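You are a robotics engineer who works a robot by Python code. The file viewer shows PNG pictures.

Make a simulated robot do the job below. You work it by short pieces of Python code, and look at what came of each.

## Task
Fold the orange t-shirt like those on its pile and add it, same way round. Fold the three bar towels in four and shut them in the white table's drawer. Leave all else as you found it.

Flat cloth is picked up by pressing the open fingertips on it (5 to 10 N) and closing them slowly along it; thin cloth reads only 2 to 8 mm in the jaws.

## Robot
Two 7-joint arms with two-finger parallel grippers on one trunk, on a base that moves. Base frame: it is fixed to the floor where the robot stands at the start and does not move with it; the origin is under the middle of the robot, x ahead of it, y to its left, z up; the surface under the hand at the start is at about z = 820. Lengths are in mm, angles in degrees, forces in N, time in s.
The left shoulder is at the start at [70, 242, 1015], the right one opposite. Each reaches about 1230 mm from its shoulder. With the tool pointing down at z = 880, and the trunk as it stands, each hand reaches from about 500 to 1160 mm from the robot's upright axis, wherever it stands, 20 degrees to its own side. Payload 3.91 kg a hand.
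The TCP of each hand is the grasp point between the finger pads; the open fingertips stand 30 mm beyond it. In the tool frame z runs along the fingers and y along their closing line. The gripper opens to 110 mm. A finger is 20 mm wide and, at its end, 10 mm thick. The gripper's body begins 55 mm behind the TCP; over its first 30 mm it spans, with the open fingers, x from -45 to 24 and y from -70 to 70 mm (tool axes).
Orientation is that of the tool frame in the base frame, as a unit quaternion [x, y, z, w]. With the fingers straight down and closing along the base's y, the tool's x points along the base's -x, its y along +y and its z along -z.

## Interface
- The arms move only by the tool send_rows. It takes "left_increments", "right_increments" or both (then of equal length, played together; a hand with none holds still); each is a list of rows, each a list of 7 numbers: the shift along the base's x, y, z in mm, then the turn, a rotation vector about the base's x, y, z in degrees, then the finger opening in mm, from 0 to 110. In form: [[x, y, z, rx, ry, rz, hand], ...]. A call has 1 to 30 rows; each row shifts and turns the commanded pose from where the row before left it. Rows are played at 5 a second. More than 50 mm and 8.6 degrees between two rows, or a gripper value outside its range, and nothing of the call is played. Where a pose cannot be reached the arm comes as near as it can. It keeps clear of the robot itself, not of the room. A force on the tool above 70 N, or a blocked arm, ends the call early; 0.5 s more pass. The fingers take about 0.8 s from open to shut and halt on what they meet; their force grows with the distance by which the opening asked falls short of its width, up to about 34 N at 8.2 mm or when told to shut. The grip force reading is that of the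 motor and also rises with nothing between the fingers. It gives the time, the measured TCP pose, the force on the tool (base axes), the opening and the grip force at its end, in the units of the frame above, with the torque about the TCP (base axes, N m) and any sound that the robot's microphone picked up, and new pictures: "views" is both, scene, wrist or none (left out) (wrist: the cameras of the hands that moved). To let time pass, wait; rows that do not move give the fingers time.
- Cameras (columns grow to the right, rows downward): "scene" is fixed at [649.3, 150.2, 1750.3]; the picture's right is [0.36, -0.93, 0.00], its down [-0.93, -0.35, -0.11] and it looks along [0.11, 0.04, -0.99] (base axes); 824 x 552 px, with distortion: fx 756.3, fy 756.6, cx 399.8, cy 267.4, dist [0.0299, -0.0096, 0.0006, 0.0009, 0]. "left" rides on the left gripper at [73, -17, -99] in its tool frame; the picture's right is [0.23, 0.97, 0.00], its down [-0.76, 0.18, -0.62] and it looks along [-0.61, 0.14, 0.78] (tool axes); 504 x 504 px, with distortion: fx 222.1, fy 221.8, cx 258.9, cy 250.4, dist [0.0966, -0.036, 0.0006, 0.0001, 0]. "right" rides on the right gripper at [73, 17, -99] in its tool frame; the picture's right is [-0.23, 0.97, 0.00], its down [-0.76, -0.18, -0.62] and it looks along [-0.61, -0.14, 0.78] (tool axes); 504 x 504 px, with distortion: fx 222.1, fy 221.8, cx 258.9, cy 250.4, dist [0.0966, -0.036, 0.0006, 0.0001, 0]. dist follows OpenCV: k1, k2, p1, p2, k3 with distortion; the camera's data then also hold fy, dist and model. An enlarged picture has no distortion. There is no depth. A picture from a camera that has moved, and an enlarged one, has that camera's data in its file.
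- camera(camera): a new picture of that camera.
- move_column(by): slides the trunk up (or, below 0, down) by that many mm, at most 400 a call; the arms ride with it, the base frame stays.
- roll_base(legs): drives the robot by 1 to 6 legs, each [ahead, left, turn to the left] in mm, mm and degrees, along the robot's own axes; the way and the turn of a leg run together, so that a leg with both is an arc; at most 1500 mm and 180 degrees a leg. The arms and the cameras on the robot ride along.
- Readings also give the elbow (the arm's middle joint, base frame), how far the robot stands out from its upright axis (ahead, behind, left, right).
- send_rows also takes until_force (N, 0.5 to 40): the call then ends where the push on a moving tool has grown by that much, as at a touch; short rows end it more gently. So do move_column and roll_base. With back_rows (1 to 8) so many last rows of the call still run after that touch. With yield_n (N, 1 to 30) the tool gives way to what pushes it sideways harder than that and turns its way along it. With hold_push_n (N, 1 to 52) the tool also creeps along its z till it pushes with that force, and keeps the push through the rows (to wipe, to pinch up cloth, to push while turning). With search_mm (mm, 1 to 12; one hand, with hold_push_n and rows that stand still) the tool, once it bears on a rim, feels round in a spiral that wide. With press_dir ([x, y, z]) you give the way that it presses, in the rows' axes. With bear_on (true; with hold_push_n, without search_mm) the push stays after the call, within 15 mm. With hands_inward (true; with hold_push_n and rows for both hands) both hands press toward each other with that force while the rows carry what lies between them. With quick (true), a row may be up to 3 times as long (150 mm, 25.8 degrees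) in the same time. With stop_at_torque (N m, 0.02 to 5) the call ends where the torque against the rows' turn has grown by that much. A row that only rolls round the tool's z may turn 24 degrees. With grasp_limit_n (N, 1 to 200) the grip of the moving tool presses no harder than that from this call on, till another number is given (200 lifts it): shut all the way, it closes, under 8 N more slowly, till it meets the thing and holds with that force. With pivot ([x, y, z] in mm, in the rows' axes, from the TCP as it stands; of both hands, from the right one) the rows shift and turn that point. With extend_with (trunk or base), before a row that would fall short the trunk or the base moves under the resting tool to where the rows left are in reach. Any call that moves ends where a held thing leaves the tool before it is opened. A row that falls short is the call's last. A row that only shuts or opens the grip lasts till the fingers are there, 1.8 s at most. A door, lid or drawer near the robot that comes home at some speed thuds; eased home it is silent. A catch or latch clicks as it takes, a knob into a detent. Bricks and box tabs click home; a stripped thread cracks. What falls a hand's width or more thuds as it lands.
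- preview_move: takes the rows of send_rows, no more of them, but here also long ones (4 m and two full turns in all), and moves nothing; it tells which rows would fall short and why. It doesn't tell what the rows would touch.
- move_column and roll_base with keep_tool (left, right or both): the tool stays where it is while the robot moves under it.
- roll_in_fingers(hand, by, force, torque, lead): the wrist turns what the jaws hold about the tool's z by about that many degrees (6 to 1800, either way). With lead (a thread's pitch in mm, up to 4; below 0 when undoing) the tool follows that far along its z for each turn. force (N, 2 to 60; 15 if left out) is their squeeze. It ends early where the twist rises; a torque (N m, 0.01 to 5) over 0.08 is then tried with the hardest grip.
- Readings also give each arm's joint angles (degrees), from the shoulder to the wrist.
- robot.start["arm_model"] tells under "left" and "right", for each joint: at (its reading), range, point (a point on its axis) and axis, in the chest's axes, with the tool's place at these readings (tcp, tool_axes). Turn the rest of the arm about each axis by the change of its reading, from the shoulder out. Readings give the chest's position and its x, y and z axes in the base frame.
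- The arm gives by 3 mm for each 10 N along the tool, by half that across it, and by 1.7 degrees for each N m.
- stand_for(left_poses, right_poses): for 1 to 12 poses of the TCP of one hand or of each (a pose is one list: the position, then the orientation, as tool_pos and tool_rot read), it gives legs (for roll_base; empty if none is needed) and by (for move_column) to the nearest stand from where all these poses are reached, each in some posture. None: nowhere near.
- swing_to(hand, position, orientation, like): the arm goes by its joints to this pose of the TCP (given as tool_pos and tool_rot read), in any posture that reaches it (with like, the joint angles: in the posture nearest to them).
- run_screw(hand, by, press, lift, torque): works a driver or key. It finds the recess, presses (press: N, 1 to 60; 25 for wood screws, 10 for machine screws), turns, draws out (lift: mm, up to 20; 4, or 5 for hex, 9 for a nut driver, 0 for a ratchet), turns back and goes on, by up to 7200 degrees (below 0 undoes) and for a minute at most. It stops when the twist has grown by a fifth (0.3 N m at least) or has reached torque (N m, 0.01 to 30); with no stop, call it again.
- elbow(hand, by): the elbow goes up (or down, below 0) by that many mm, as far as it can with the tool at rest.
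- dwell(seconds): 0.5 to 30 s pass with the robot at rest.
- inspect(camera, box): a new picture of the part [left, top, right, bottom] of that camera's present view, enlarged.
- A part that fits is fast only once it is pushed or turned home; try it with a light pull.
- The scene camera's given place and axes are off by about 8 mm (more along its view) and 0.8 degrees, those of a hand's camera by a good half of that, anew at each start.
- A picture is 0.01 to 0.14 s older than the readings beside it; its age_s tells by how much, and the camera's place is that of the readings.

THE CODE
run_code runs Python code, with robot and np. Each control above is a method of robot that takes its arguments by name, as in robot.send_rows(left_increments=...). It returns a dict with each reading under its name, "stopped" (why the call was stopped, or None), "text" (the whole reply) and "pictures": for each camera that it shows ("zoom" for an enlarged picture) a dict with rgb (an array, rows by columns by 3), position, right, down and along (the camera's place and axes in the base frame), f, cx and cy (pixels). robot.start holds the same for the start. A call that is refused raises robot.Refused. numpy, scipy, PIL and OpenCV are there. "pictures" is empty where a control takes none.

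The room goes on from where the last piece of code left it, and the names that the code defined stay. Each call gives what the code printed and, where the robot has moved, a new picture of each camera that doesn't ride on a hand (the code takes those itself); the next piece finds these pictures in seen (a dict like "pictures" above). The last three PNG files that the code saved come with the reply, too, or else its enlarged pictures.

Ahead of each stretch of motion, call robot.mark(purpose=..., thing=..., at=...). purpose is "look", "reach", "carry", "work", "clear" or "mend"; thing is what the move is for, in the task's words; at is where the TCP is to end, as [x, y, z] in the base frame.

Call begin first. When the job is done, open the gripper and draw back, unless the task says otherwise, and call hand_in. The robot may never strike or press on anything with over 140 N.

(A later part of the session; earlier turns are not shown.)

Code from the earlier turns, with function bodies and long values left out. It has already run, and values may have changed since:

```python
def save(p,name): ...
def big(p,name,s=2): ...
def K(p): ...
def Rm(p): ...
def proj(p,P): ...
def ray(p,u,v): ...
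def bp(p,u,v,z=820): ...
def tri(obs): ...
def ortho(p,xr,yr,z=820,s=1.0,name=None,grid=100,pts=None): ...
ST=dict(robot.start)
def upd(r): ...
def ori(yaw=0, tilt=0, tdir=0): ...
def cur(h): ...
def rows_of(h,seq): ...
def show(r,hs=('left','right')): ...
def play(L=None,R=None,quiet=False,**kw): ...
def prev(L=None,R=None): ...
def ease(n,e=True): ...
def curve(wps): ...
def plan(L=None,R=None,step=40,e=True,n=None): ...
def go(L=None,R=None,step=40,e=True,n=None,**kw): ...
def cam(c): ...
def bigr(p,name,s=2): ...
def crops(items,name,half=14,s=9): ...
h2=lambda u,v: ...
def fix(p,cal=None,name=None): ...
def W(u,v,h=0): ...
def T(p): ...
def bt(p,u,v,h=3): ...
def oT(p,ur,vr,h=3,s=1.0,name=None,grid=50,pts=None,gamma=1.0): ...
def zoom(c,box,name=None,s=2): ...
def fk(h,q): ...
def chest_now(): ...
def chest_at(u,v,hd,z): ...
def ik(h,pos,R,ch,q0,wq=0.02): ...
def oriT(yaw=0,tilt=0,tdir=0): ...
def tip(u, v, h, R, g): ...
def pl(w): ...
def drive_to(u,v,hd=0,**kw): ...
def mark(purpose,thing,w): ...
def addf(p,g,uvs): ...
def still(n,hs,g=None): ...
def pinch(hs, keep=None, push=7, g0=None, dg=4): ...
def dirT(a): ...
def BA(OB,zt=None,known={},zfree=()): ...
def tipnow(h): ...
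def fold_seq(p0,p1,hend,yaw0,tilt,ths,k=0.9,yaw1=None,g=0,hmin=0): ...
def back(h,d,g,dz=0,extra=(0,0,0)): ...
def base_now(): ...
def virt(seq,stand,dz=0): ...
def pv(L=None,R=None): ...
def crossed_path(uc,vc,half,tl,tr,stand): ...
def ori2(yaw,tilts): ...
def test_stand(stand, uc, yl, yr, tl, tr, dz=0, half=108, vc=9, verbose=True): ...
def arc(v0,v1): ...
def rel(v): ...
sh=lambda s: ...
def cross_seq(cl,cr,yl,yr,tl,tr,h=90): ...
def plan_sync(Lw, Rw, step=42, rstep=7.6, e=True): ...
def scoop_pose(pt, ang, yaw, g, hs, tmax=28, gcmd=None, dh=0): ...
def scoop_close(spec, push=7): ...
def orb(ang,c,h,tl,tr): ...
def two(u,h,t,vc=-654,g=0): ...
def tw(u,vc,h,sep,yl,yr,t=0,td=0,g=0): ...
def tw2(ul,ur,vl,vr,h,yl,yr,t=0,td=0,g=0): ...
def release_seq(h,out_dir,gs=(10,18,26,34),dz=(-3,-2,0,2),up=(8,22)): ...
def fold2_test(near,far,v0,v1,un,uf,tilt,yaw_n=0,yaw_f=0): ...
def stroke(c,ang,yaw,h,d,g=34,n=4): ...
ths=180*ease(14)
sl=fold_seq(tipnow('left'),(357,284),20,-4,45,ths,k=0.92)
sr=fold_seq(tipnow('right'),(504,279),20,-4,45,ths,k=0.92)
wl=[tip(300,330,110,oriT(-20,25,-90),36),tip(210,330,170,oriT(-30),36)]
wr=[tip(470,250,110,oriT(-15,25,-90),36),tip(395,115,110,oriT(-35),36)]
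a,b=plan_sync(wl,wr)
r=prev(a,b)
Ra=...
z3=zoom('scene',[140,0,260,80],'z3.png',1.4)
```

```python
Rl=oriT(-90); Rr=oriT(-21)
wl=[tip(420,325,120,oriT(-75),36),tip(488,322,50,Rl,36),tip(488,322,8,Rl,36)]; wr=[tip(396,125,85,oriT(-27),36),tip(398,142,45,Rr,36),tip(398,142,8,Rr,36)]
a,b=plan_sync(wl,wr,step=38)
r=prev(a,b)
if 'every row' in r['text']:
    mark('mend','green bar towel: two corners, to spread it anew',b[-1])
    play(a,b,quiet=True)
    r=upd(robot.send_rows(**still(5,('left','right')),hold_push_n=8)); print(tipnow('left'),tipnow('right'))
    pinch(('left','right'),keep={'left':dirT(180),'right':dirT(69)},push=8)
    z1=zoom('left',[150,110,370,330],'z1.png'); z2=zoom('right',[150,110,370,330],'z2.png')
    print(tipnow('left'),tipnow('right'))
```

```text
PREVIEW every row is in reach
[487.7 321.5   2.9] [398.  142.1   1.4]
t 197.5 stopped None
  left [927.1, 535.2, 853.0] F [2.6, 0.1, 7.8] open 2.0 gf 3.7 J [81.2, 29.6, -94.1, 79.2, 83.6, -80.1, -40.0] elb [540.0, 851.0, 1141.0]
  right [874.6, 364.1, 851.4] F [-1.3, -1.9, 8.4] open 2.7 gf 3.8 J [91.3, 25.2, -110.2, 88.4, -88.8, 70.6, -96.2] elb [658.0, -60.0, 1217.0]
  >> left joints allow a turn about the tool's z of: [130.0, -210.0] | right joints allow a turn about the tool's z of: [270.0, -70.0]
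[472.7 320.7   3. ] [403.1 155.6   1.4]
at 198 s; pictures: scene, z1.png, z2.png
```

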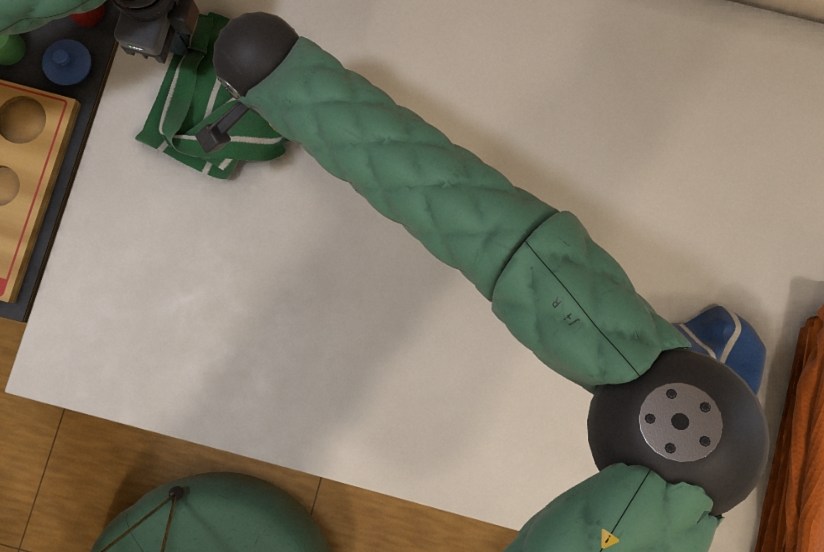

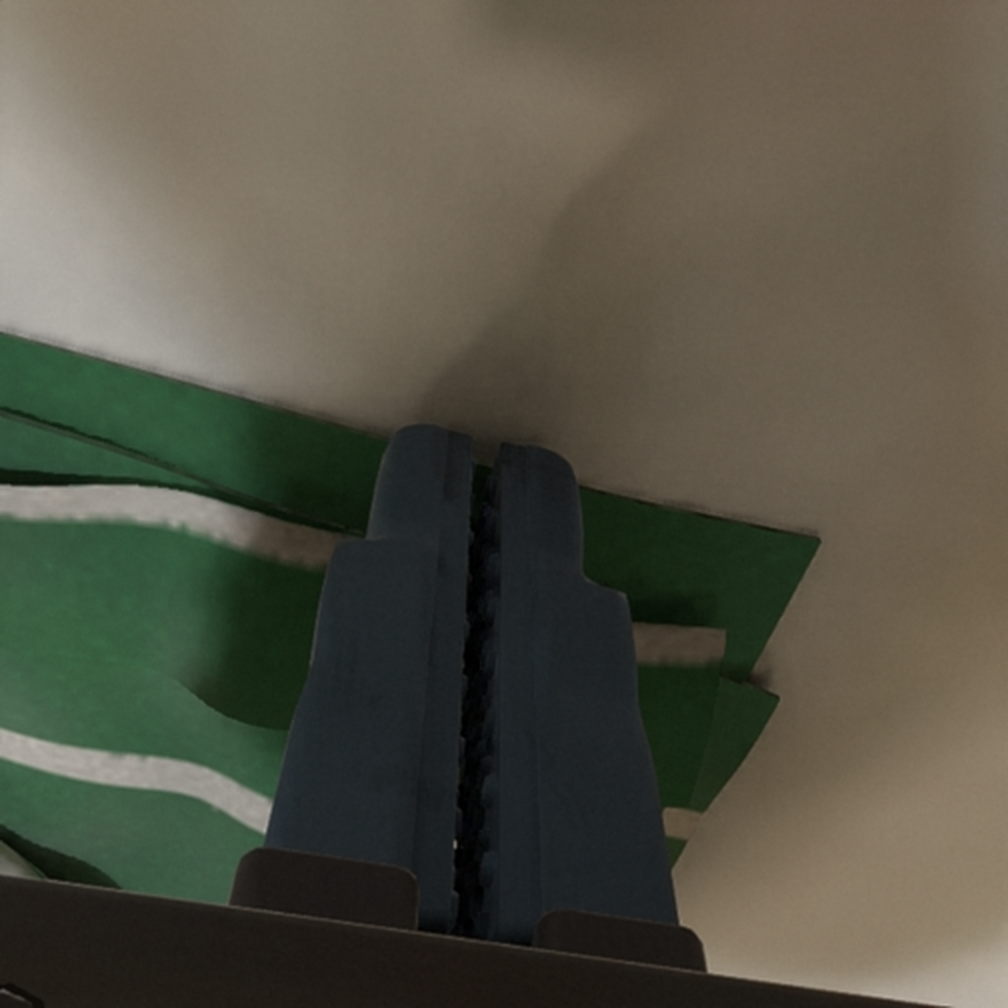

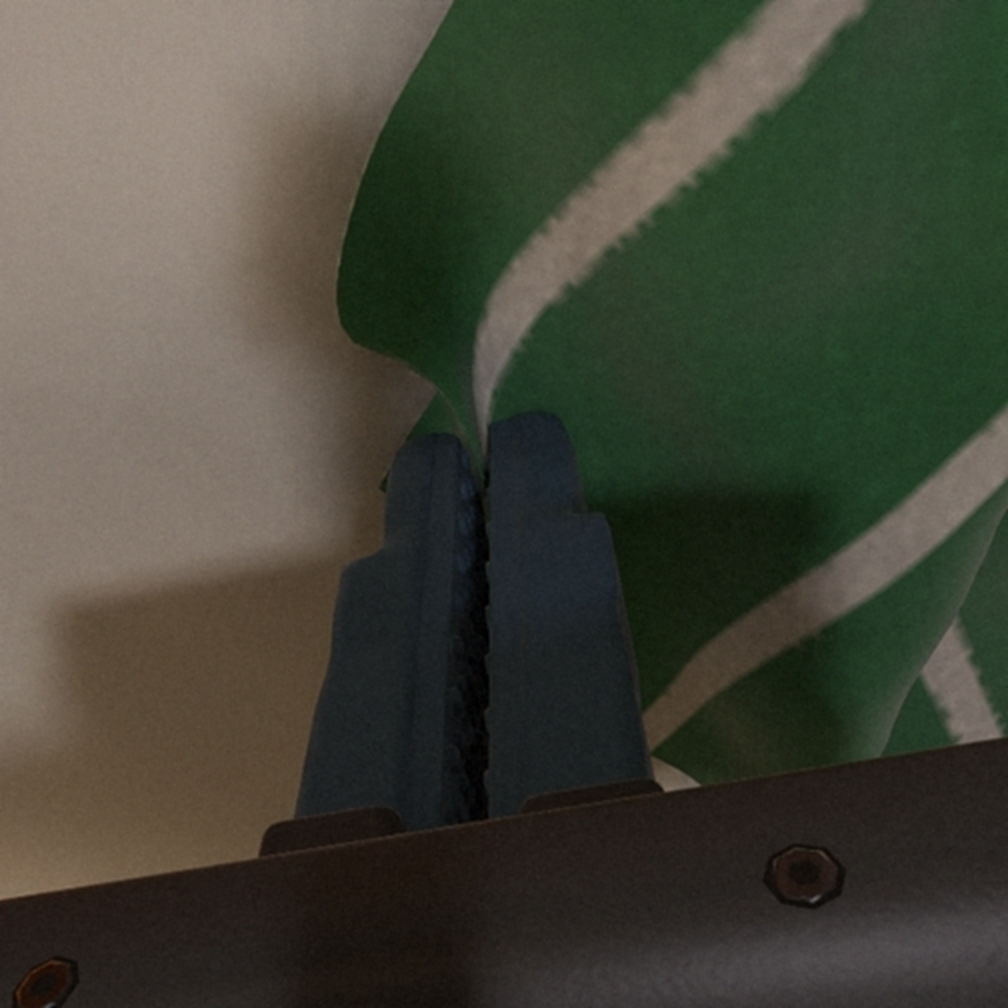

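```python
mark('mend','green bar towel: bare the lower corner',tip(488,320,3,Rl,36))
play(L=[tip(476,316,12,Rl,0),tip(482,300,16,Rl,0),tip(485,285,16,Rl,0),tip(485,285,16,Rl,20),tip(485,286,20,Rl,32),tip(486,296,38,Rl,36),tip(488,320,34,Rl,36)])
z1=zoom('left',[130,90,390,350],'z1.png')
```

```text
t 199.6 stopped None
  left [941.8, 537.9, 880.0] F [0.3, -0.5, 0.0] open 35.9 gf 0.1 J [82.8, 29.1, -93.4, 77.8, 84.7, -81.6, -40.6] elb [545.0, 847.0, 1154.0]
  >> left joints allow a turn about the tool's z of: [130.0, -210.0]
at 200 s; pictures: scene, z1.png
```

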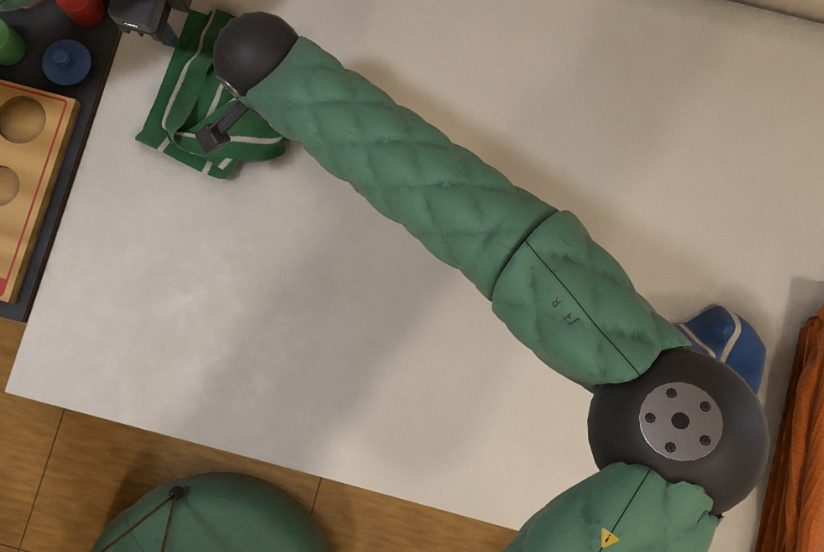

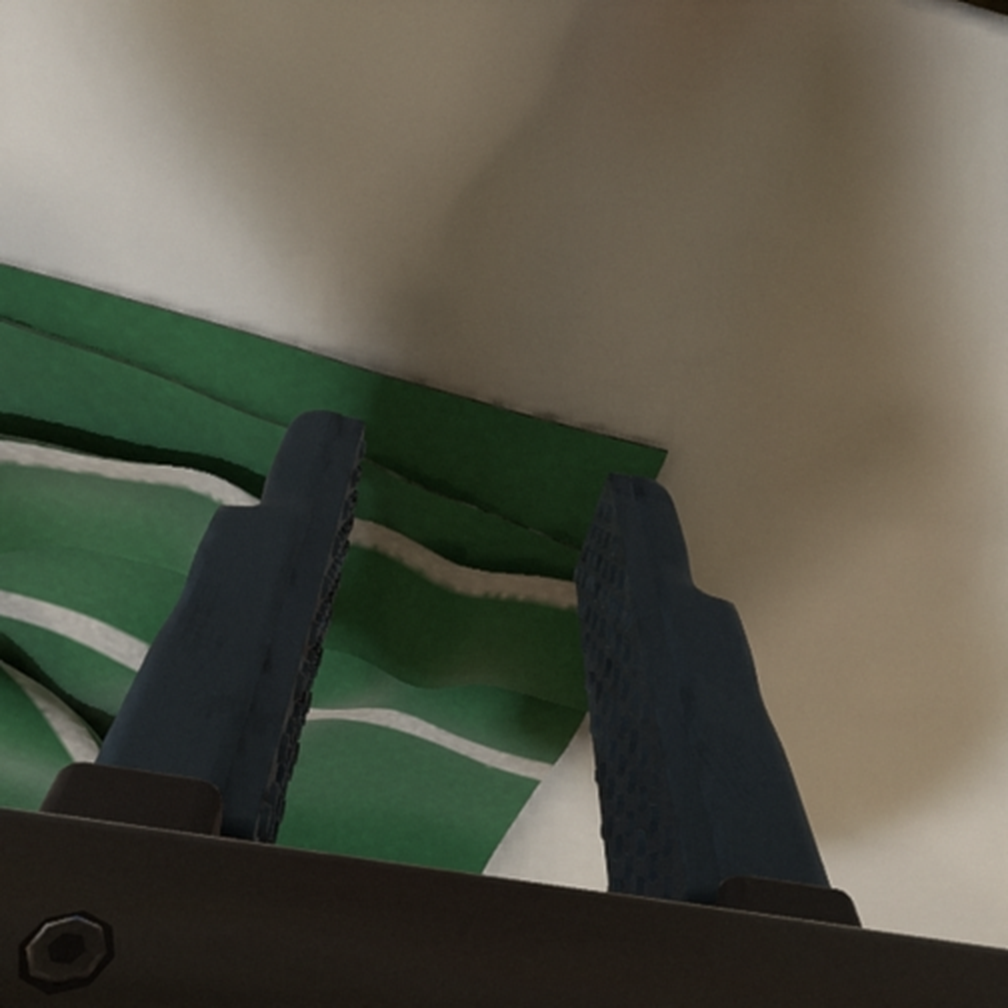

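```python
c=bt(z1,*h2(668,450),1.5); e=bt(z1,*h2(300,348),1.5); t1=bt(z1,*h2(560,540),3); t2=bt(z1,*h2(280,420),3); print(c,e,t1,t2)
pc=(c[0]-29,max(t1[1],t2[1])+13.5); print(pc)
play(L=[tip(*pc,18,Rl,36),tip(*pc,7,Rl,36)],quiet=True)
r=upd(robot.send_rows(**still(5,('left',)),hold_push_n=8)); print(tipnow('left'))
pinch(('left',),keep={'left':dirT(180)},push=8)
z1=zoom('left',[150,110,370,330],'z1.png'); print(tipnow('left'),tipnow('right'))
```

```text
[522.6 322.3   1.5] [453.9 326.4   1.5] [508.  299.3   3. ] [451.8 312.7   3. ]
(np.float64(493.6305374570243), np.float64(326.2413789077637))
[493.4 325.7   1.9]
t 203.6 stopped None
  left [931.7, 540.4, 851.9] F [2.5, 0.2, 8.4] open 2.7 gf 5.4 J [80.7, 29.8, -93.3, 78.7, 82.9, -80.0, -40.7] elb [539.0, 852.0, 1137.0]
  >> left joints allow a turn about the tool's z of: [130.0, -210.0]
[478.1 325.3   1.9] [403.3 155.9   1.4]
at 204 s; pictures: scene, z1.png
```

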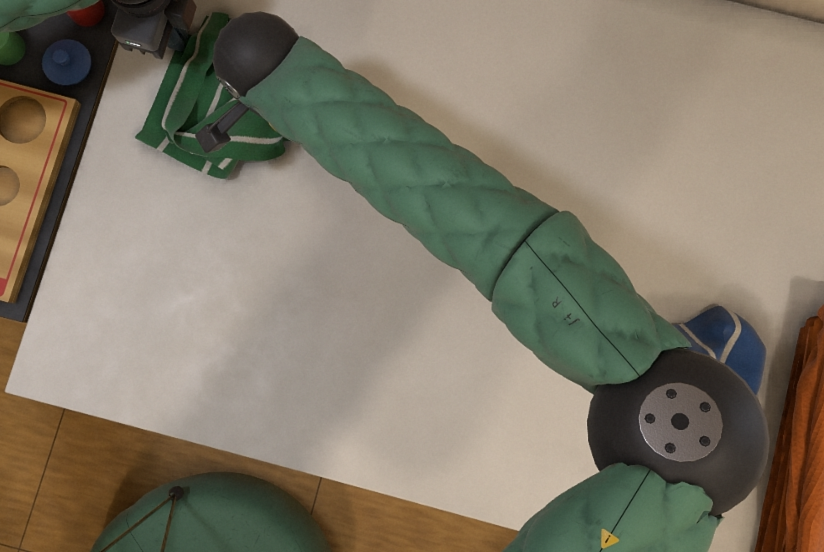

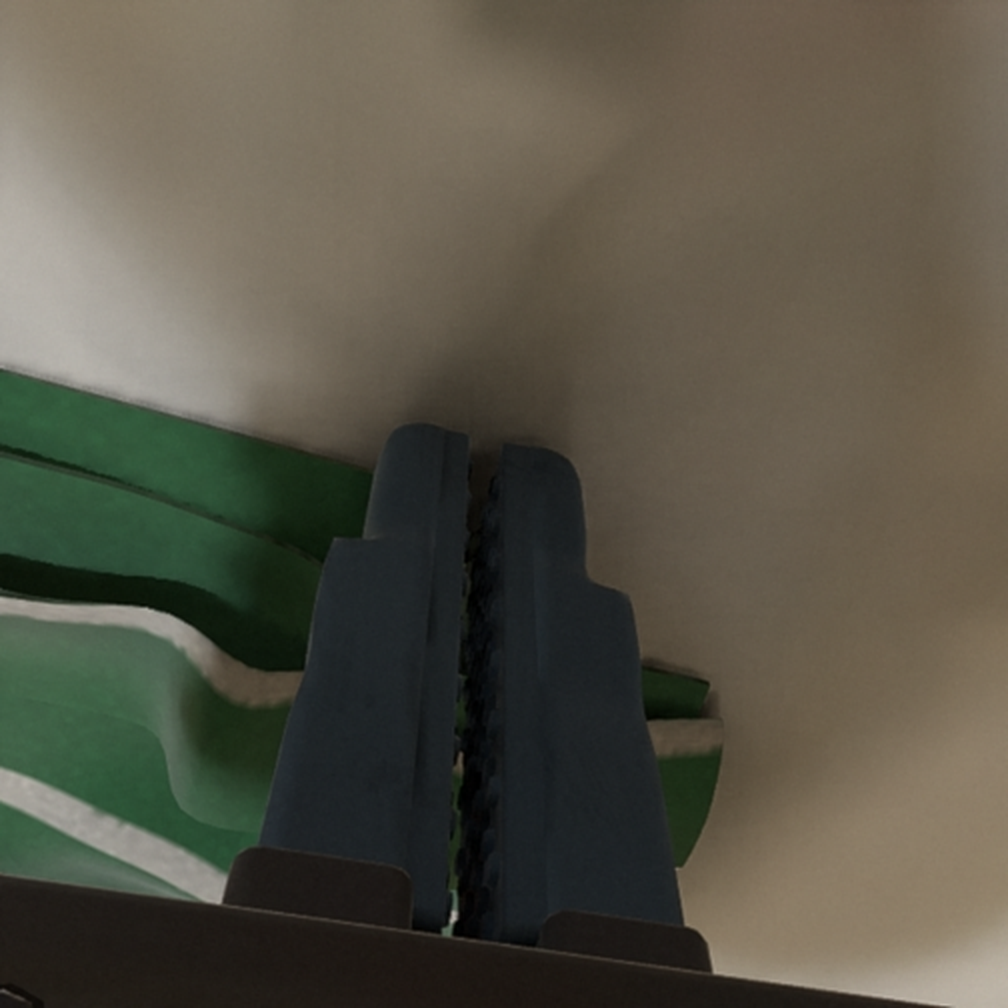

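```python
def hold2(c,ang,sep,h,yl,yr,t=0,td=0,g=0,hl=None):
    e=np.array([np.cos(np.radians(ang)),np.sin(np.radians(ang))]); c=np.array(c,float)
    return tip(*(c+e*sep/2),h if hl is None else hl,oriT(yl,t,td),g),tip(*(c-e*sep/2),h,oriT(yr,t,td),g)
wp=[hold2((438,235),66,190,60,-95,-18),hold2((415,210),60,215,170,-110,-10,3),hold2((375,175),45,238,290,-133,-10,6),hold2((335,140),22,246,380,-158,-25,8),hold2((300,110),0,248,410,-180,-45,8)]
a,b=plan_sync([w[0] for w in wp],[w[1] for w in wp],step=36,rstep=7)
r=prev(a,b)
if 'every row' in r['text']:
    mark('mend','green bar towel: hang it out anew',b[-1])
    play(a,b)
    La=cam('left');Ra=cam('right'); big(La,'L.png'); big(Ra,'R.png')
```

```text
PREVIEW every row is in reach
t 208.4 stopped None
  left [895.3, 321.0, 1256.2] F [0.3, -0.5, -0.3] open 2.7 gf 5.0 J [103.3, 15.4, -83.5, 80.6, 93.5, -98.2, -114.1] elb [587.0, 728.0, 1344.0]
  right [649.8, 294.2, 1257.2] F [0.7, 0.1, -0.7] open 2.7 gf 3.4 J [122.7, 41.2, -98.2, 122.5, -70.4, 86.9, -55.2] elb [534.0, -204.0, 1446.0]
  >> left joints allow a turn about the tool's z of: [50.0, -290.0] | right joints allow a turn about the tool's z of: [250.0, -120.0]
at 209 s; pictures: scene, L.png, R.png
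```

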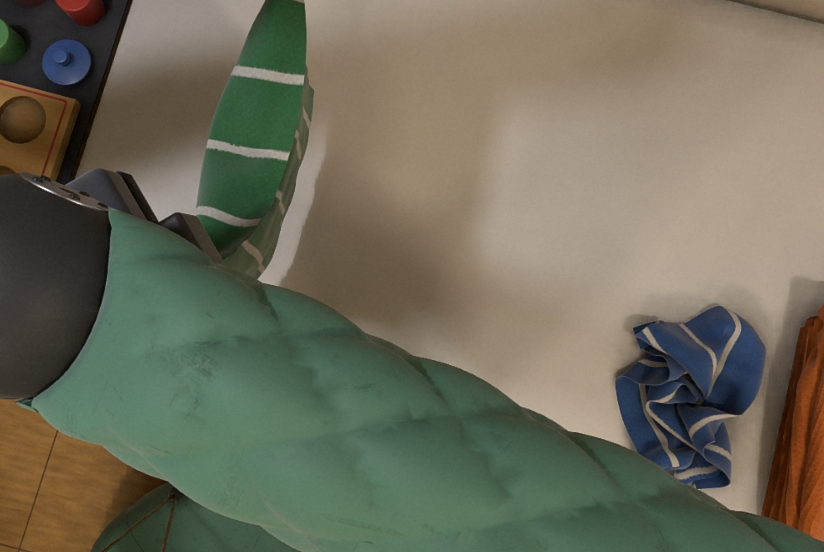

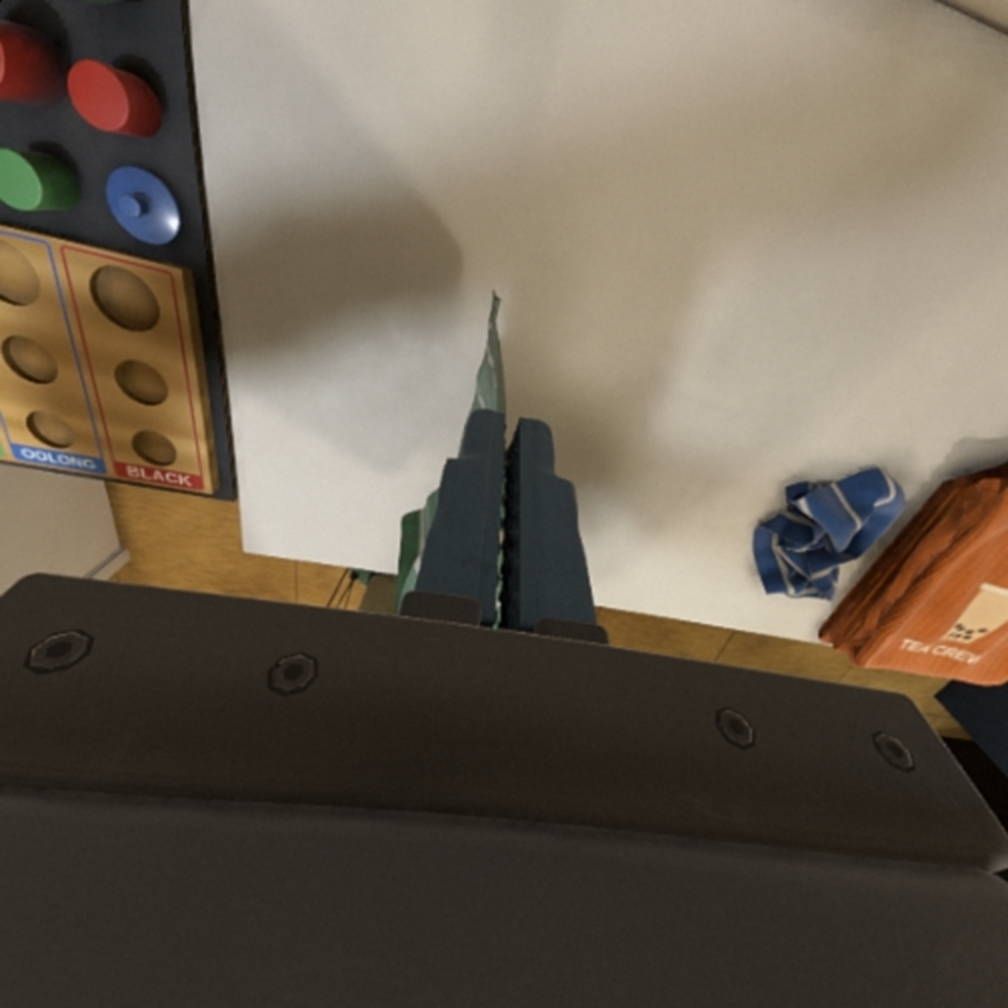

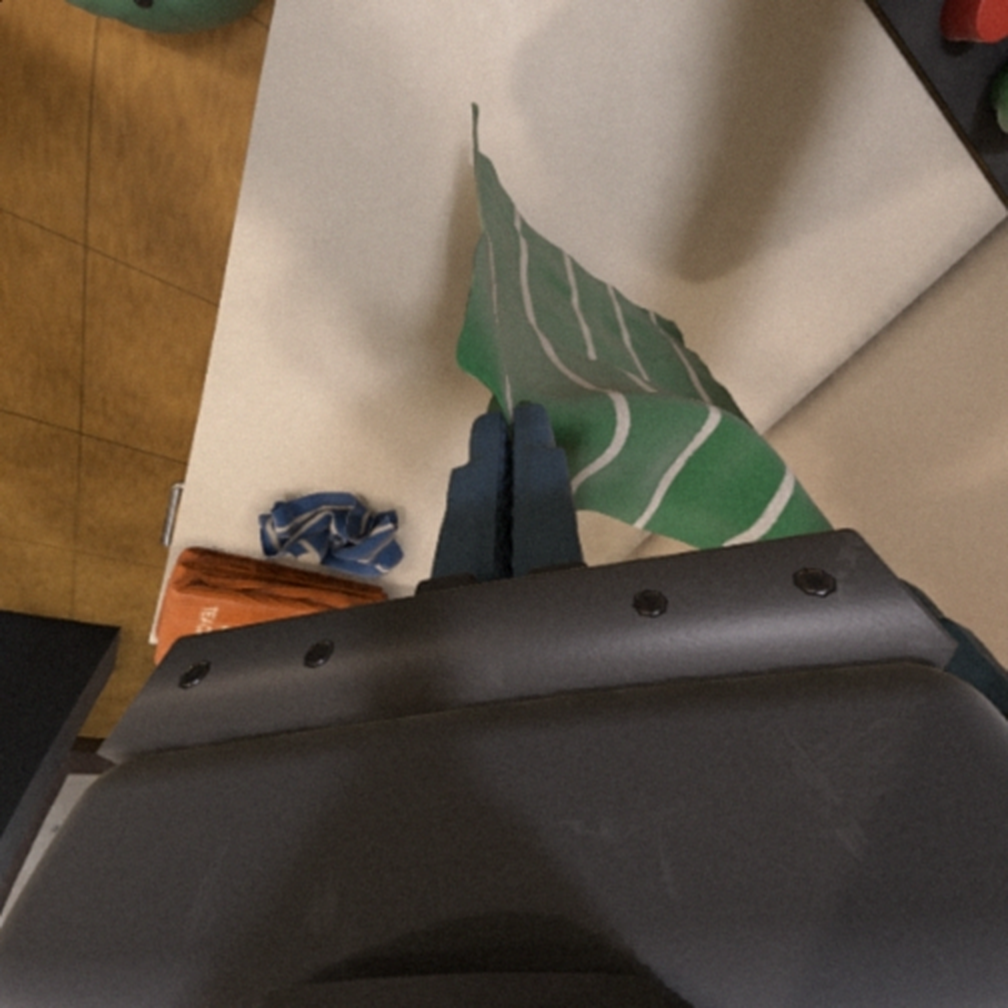

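```python
import inspect as _i
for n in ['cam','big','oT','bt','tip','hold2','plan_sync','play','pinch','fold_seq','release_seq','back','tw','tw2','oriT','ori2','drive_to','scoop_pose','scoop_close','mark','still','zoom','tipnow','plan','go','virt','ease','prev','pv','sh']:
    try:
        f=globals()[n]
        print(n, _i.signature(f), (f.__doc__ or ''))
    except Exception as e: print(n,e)
ps=cam('scene'); pl=cam('left'); pr=cam('right')
big(ps,'s.png'); big(pl,'l.png'); big(pr,'r.png')
print(tipnow('left'),tipnow('right'),base_now())
```

```text
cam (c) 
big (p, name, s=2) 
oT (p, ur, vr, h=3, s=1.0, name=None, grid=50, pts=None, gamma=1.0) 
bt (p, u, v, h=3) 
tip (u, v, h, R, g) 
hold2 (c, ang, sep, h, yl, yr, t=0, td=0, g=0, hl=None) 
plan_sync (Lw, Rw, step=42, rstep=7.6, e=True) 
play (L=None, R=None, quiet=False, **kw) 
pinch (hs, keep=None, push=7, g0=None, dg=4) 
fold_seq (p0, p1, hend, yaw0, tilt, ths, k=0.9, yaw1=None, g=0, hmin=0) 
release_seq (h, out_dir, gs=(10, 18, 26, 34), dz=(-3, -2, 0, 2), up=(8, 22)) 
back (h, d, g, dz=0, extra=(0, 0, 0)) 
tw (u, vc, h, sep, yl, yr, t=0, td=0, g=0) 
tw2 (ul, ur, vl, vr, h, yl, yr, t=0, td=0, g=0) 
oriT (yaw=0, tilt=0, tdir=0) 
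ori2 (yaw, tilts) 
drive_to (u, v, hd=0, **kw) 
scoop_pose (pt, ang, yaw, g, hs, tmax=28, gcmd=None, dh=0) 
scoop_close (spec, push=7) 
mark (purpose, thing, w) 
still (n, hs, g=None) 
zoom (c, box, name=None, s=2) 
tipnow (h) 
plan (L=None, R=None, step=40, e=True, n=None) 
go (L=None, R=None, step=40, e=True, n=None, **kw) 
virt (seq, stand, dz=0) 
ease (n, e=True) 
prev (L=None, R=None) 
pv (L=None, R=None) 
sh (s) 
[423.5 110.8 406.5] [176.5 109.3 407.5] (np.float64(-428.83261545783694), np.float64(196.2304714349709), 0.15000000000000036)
at 209 s; pictures: s.png, l.png, r.png
```

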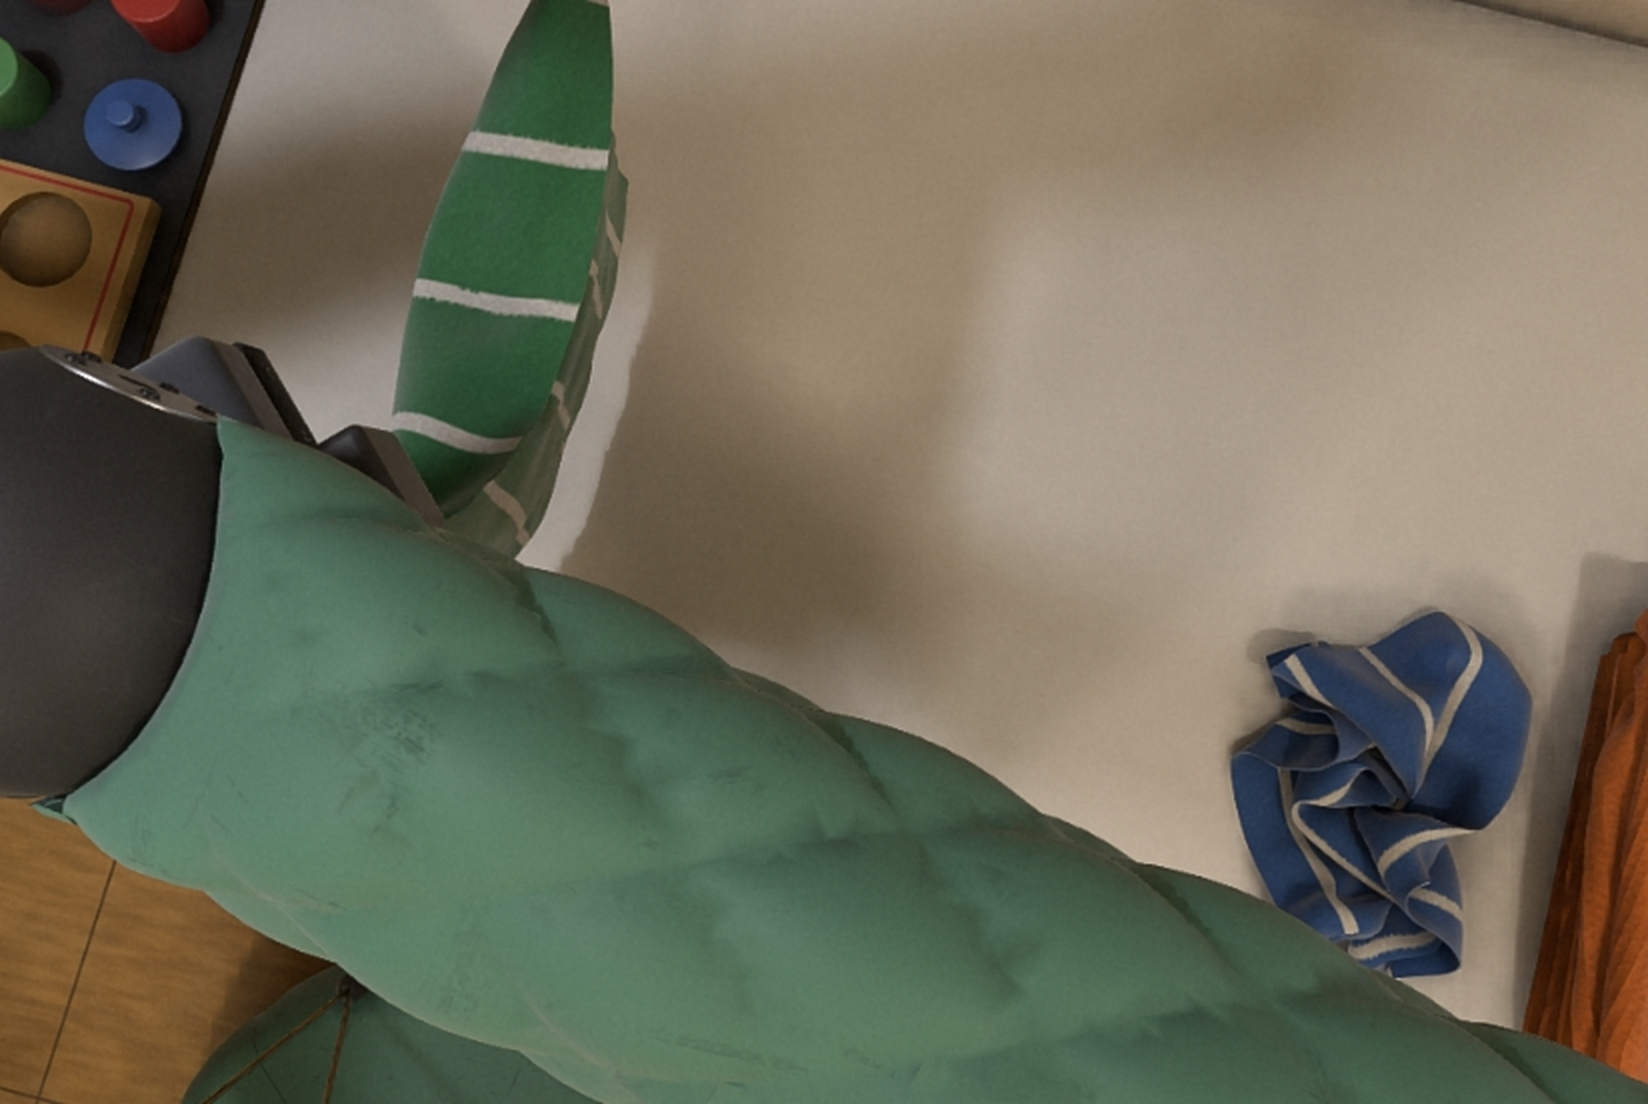

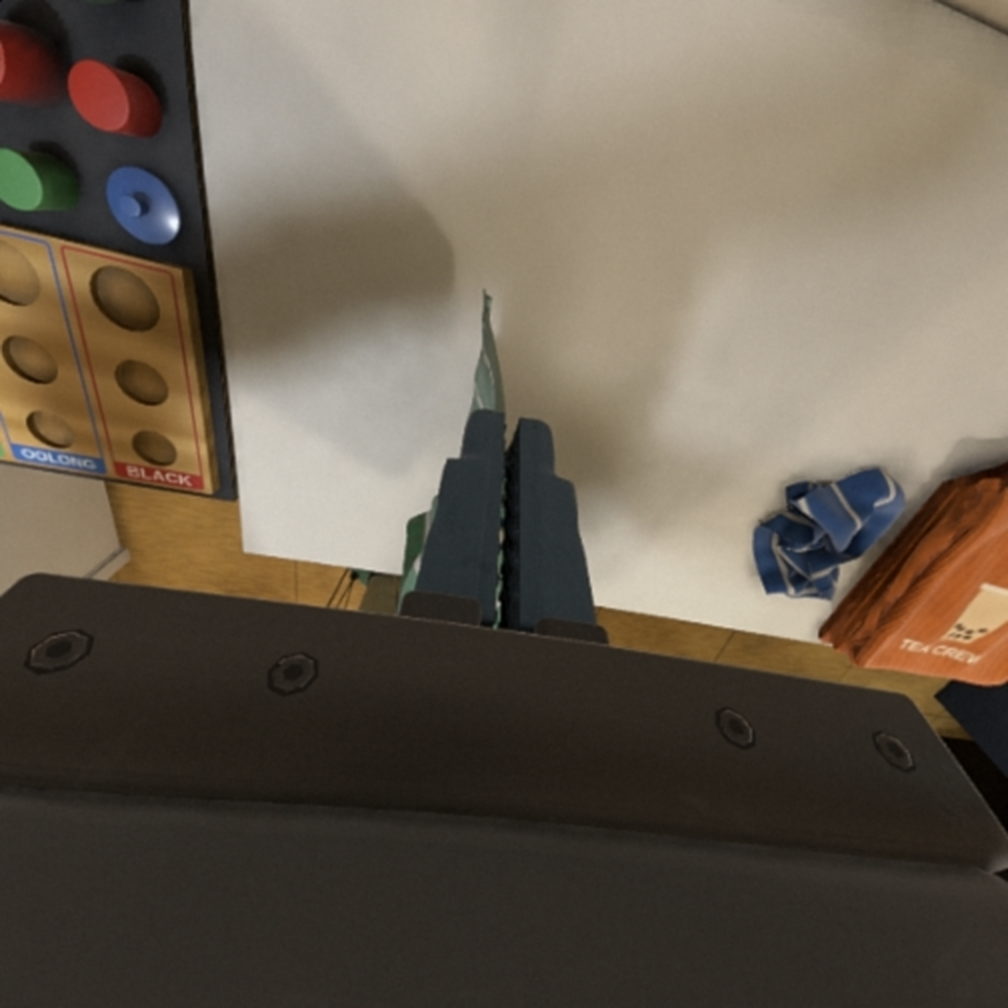

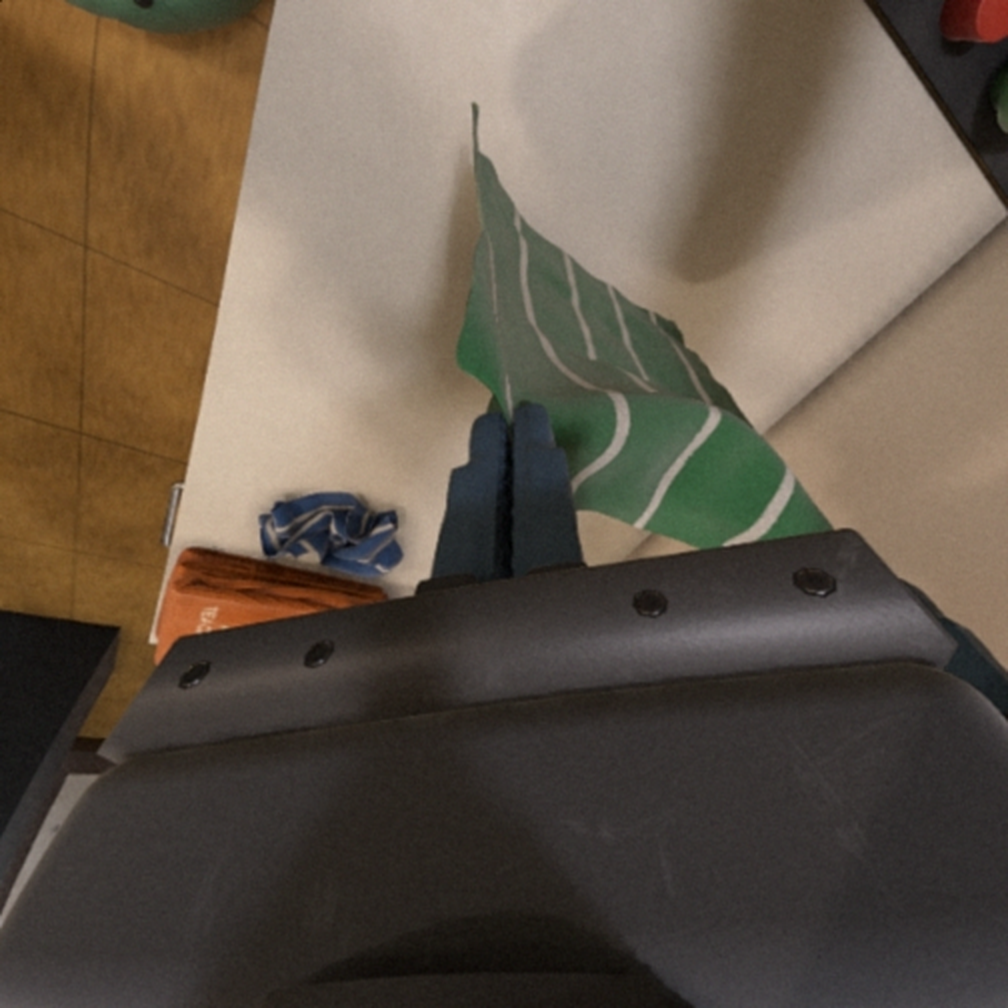

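```python
for (a,b) in [((468,143),None),((608,160),None),((416,290),None),((578,313),None),((393,422),None),((520,443),None)]:
    print(a,[np.round(bt(ps,*h2(*a),h=hh),0) for hh in (380,400,420)])
# pairings: stripe ends in the right camera
for sp,rp in [((393,422),(578,478)),((416,290),(642,527)),((468,143),(740,545)),((520,443),(612,393)),((578,313),(710,410)),((608,160),(788,472))]:
    try:
        print(sp,rp,tri([(fix(ps),*h2(*sp)),(fix(pr),*h2(*rp))]))
    except Exception as e: print(e)
zoom('right',[200,130,440,300],'rz.png')
```

```text
(468, 143) [array([337., 129., 380.]), array([330., 123., 400.]), array([324., 117., 420.])]
(608, 160) [array([344.,  76., 380.]), array([337.,  72., 400.]), array([331.,  68., 420.])]
(416, 290) [array([278., 132., 380.]), array([273., 126., 400.]), array([269., 119., 420.])]
(578, 313) [array([285.,  72., 380.]), array([280.,  67., 400.]), array([276.,  63., 420.])]
(393, 422) [array([228., 126., 380.]), array([225., 120., 400.]), array([223., 114., 420.])]
(520, 443) [array([232.,  79., 380.]), array([229.,  75., 400.]), array([227.,  70., 420.])]
(393, 422) (578, 478) (array([ 692. ,  298.2, 1235. ]), [10.448556195338863, 10.44855619533898])
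(416, 290) (642, 527) (array([ 732.9,  300. , 1241.9]), [16.79938024245441, 16.799380242454436])
(468, 143) (740, 545) (array([ 795.3,  308.6, 1229.1]), [13.23163904432236, 13.231639044322513])
(520, 443) (612, 393) (array([ 725.7,  293. , 1134.8]), [10.22904525222881, 10.229045252228653])
(578, 313) (710, 410) (array([ 791.1,  305.6, 1121.6]), [21.513005796569132, 21.513005796569242])
(608, 160) (788, 472) (array([ 847. ,  310.3, 1152. ]), [20.04946584512699, 20.049465845127223])
at 209 s; pictures: rz.png
```

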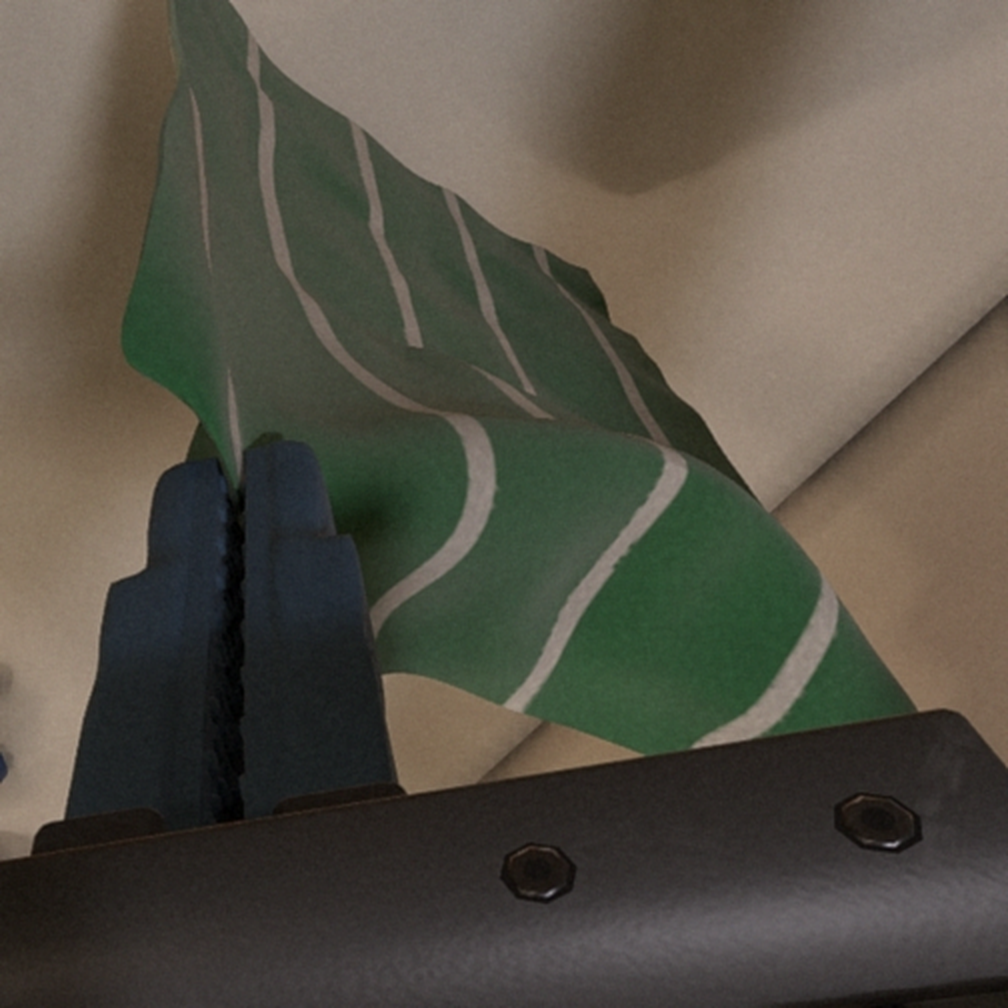

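```python
r=tri([(fix(ps),*h2(627,180)),(fix(pr),*h2(678,323)),(fix(pl),*h2(486,290))]); print('far bottom',T(r[0]),r[1])
r=tri([(fix(pr),*h2(678,323)),(fix(pl),*h2(486,290))]); print('far bottom',T(r[0]),r[1])
for hh in (60,70,80,90): print(hh,np.round(bt(pr,*h2(474,103),h=hh)),np.round(bt(pr,*h2(678,323),h=hh)))
for sp,rp in [((520,443),(578,478)),((578,313),(642,527)),((608,160),(740,545))]:
    r=tri([(fix(ps),*h2(*sp)),(fix(pr),*h2(*rp))]); print(T(r[0]),r[1])
import dis
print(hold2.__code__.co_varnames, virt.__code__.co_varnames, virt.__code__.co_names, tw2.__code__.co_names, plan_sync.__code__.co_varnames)
print(cur('left'))
print(tip(100,0,100,oriT(0),0))
print(tw2(260,12,0,0,300,-180,-45,8,0))
print({k:ST[k] for k in ST if 'chest' in k or 'joint' in k})
```

```text
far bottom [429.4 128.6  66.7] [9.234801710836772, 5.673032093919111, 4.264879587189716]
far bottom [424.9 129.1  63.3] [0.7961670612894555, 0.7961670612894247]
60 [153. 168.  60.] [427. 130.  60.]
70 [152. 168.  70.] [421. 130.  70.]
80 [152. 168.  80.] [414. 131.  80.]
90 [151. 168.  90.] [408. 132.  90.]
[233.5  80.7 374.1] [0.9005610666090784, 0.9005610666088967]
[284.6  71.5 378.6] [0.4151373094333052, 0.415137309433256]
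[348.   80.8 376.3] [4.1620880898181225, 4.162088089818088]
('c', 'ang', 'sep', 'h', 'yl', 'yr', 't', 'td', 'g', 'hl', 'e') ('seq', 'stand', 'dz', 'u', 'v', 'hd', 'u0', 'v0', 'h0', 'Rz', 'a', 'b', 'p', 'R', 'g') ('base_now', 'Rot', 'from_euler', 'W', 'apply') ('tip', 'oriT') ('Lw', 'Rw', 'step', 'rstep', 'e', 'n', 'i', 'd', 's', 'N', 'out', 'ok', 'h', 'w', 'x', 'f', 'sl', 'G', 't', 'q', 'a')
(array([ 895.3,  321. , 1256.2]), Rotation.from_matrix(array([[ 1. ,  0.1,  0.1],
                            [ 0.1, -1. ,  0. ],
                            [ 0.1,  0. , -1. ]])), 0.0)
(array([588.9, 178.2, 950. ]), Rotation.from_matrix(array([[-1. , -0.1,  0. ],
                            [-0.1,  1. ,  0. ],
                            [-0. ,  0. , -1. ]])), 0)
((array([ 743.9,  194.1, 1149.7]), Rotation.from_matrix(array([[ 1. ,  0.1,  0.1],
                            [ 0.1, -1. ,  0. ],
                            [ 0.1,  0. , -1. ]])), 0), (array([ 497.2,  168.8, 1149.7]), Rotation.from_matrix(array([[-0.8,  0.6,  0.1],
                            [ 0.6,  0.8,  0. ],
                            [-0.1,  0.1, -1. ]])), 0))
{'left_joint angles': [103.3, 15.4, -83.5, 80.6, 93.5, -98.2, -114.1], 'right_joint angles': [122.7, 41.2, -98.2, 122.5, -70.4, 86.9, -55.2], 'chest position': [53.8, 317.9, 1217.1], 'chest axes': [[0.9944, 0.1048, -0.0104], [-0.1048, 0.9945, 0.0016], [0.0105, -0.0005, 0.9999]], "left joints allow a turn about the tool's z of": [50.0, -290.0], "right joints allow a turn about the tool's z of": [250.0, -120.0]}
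at 209 s; pictures: none, as the robot has not moved
```

```python
def lay1(v0,un,sep,yl,yr,hang=340,s=1,hend=95):
    # first pass of the drape, moving along s*v ; returns list of (L,R)
    pts=[(v0-s*30,hang+30),(v0+s*0,hang+3),(v0+s*35,hang-14),(v0+s*85,hang-50),(v0+s*150,hang-112),(v0+s*220,hang-182),(v0+s*283,hend)]
    return [tw2(un+sep,un,v,v,h,yl,yr,0,0) for v,h in pts]
def lay2(v0,un,sep,yl,yr,s=1,vend=36):
    pts=[(v0+s*245,122,0),(v0+s*188,136,5),(v0+s*130,118,12),(v0+s*80,78,18),(v0+s*48,38,15),(v0+s*vend,14,5)]
    return [tw2(un+sep,un,v,v,h,yl,yr,t,-90*s) for v,h,t in pts]
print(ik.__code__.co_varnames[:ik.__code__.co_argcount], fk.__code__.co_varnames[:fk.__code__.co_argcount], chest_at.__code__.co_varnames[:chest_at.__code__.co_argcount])
v0=-120
seq=lay1(v0,12,248,-180,-45)+lay2(v0,12,248,-180,-45)
for stand in [(-520,-60,0),(-520,0,0),(-520,60,0),(-460,0,0),(-460,60,0),(-430,100,0),(-430,196,0)]:
  for dz in (0,-100):
    try:
        s2=virt(seq,stand,dz)
        Lw=[x[0] for x in s2]; Rw=[x[1] for x in s2]
        a,b=plan_sync(Lw,Rw,step=150,rstep=25)
        r=prev(a,b); print(stand,dz,len(a),r['text'][:260].replace('\n',' '))
    except Exception as e: print(stand,dz,'ERR',repr(e)[:200])
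```

```text
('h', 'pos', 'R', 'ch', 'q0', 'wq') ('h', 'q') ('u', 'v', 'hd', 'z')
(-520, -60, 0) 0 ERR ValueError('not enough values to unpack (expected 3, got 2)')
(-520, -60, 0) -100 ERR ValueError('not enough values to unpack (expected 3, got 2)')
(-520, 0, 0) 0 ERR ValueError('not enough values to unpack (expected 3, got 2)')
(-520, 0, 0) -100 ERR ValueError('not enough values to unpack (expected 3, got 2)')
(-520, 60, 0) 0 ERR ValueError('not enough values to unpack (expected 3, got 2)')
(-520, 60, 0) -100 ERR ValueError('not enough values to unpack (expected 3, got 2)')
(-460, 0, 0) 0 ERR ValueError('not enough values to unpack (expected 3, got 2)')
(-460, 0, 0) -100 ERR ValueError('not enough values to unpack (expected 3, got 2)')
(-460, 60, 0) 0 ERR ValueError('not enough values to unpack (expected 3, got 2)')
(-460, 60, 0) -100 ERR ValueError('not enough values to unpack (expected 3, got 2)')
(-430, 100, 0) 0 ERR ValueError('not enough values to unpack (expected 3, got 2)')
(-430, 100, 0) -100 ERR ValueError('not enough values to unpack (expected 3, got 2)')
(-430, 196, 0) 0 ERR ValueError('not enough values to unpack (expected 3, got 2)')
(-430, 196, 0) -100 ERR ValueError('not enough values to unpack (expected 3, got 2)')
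at 209 s; pictures: none, as the robot has not moved
```

```python
def vtest(seq,stand,dz=0,n=200):
    Lw=virt([x[0] for x in seq],stand,dz); Rw=virt([x[1] for x in seq],stand,dz)
    a,b=plan_sync(Lw,Rw,step=150,rstep=25)
    r=prev(a,b); return len(a),r['text'][:n].replace('\n',' ')
for stand in [(-520,-60,0),(-520,0,0),(-520,60,0),(-460,0,0),(-460,60,0),(-430,100,0),(-430,196,0)]:
  for dz in (0,-100):
    try: print(stand,dz,vtest(seq,stand,dz,300))
    except Exception as e: print(stand,dz,'ERR',repr(e)[:200])
```

```text
PREVIEW every row is in reach
(-520, -60, 0) 0 (23, 'every row is in reach')
PREVIEW every row is in reach
(-520, -60, 0) -100 (25, 'every row is in reach')
PREVIEW every row is in reach
(-520, 0, 0) 0 (24, 'every row is in reach')
PREVIEW every row is in reach
(-520, 0, 0) -100 (24, 'every row is in reach')
PREVIEW every row is in reach
(-520, 60, 0) 0 (25, 'every row is in reach')
PREVIEW every row is in reach
(-520, 60, 0) -100 (28, 'every row is in reach')
PREVIEW every row is in reach
(-460, 0, 0) 0 (25, 'every row is in reach')
PREVIEW every row is in reach
(-460, 0, 0) -100 (27, 'every row is in reach')
PREVIEW every row is in reach
(-460, 60, 0) 0 (31, 'every row is in reach')
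PREVIEW every row is in reach
(-460, 60, 0) -100 (34, 'every row is in reach')
PREVIEW every row is in reach
(-430, 100, 0) 0 (37, 'every row is in reach')
PREVIEW right hand would fall short: row 29, 30 (row 29: joint 4 at its end (1 is at the shoulder); short by 20.0 mm and 7.0 degrees; the last pose is in reach with the trunk moved by 50.0 mm; with extend_with the robot looks for a place from which the rows are in reach)
(-430, 100, 0) -100 (39, 'right hand would fall short: row 29, 30 (row 29: joint 4 at its end (1 is at the shoulder); short by 20.0 mm and 7.0 degrees; the last pose is in reach with the trunk moved by 50.0 mm; with extend_with the robot looks for a place from which the rows are in reach)')
PREVIEW right hand would fall short: row 13, 14, 15, 16, 17, 18, 25, 26 (row 13: joint 4 at its end (1 is at the shoulder); short by 24.0 mm and 0.0 degrees; another posture of the arm reaches the last pose; with extend_with the robot looks for a place from which the rows are in reach)
(-430, 196, 0) 0 (45, 'right hand would fall short: row 13, 14, 15, 16, 17, 18, 25, 26 (row 13: joint 4 at its end (1 is at the shoulder); short by 24.0 mm and 0.0 degrees; another posture of the arm reaches the last pose; with extend_with the robot looks for a place from which the rows are in reach)')
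PREVIEW right hand would fall short: row 24, 25, 26, 27, 28, 29, 30 (row 24: joint 4 at its end (1 is at the shoulder); short by 13.0 mm and 1.0 degrees; the last pose is in reach with the trunk moved by 100.0 mm; with extend_with the robot looks for a place from which the rows are in reach)
(-430, 196, 0) -100 (46, 'right hand would fall short: row 24, 25, 26, 27, 28, 29, 30 (row 24: joint 4 at its end (1 is at the shoulder); short by 13.0 mm and 1.0 degrees; the last pose is in reach with the trunk moved by 100.0 mm; with extend_with the robot looks for a place from which the rows are in reach)')
at 209 s; pictures: scene
```

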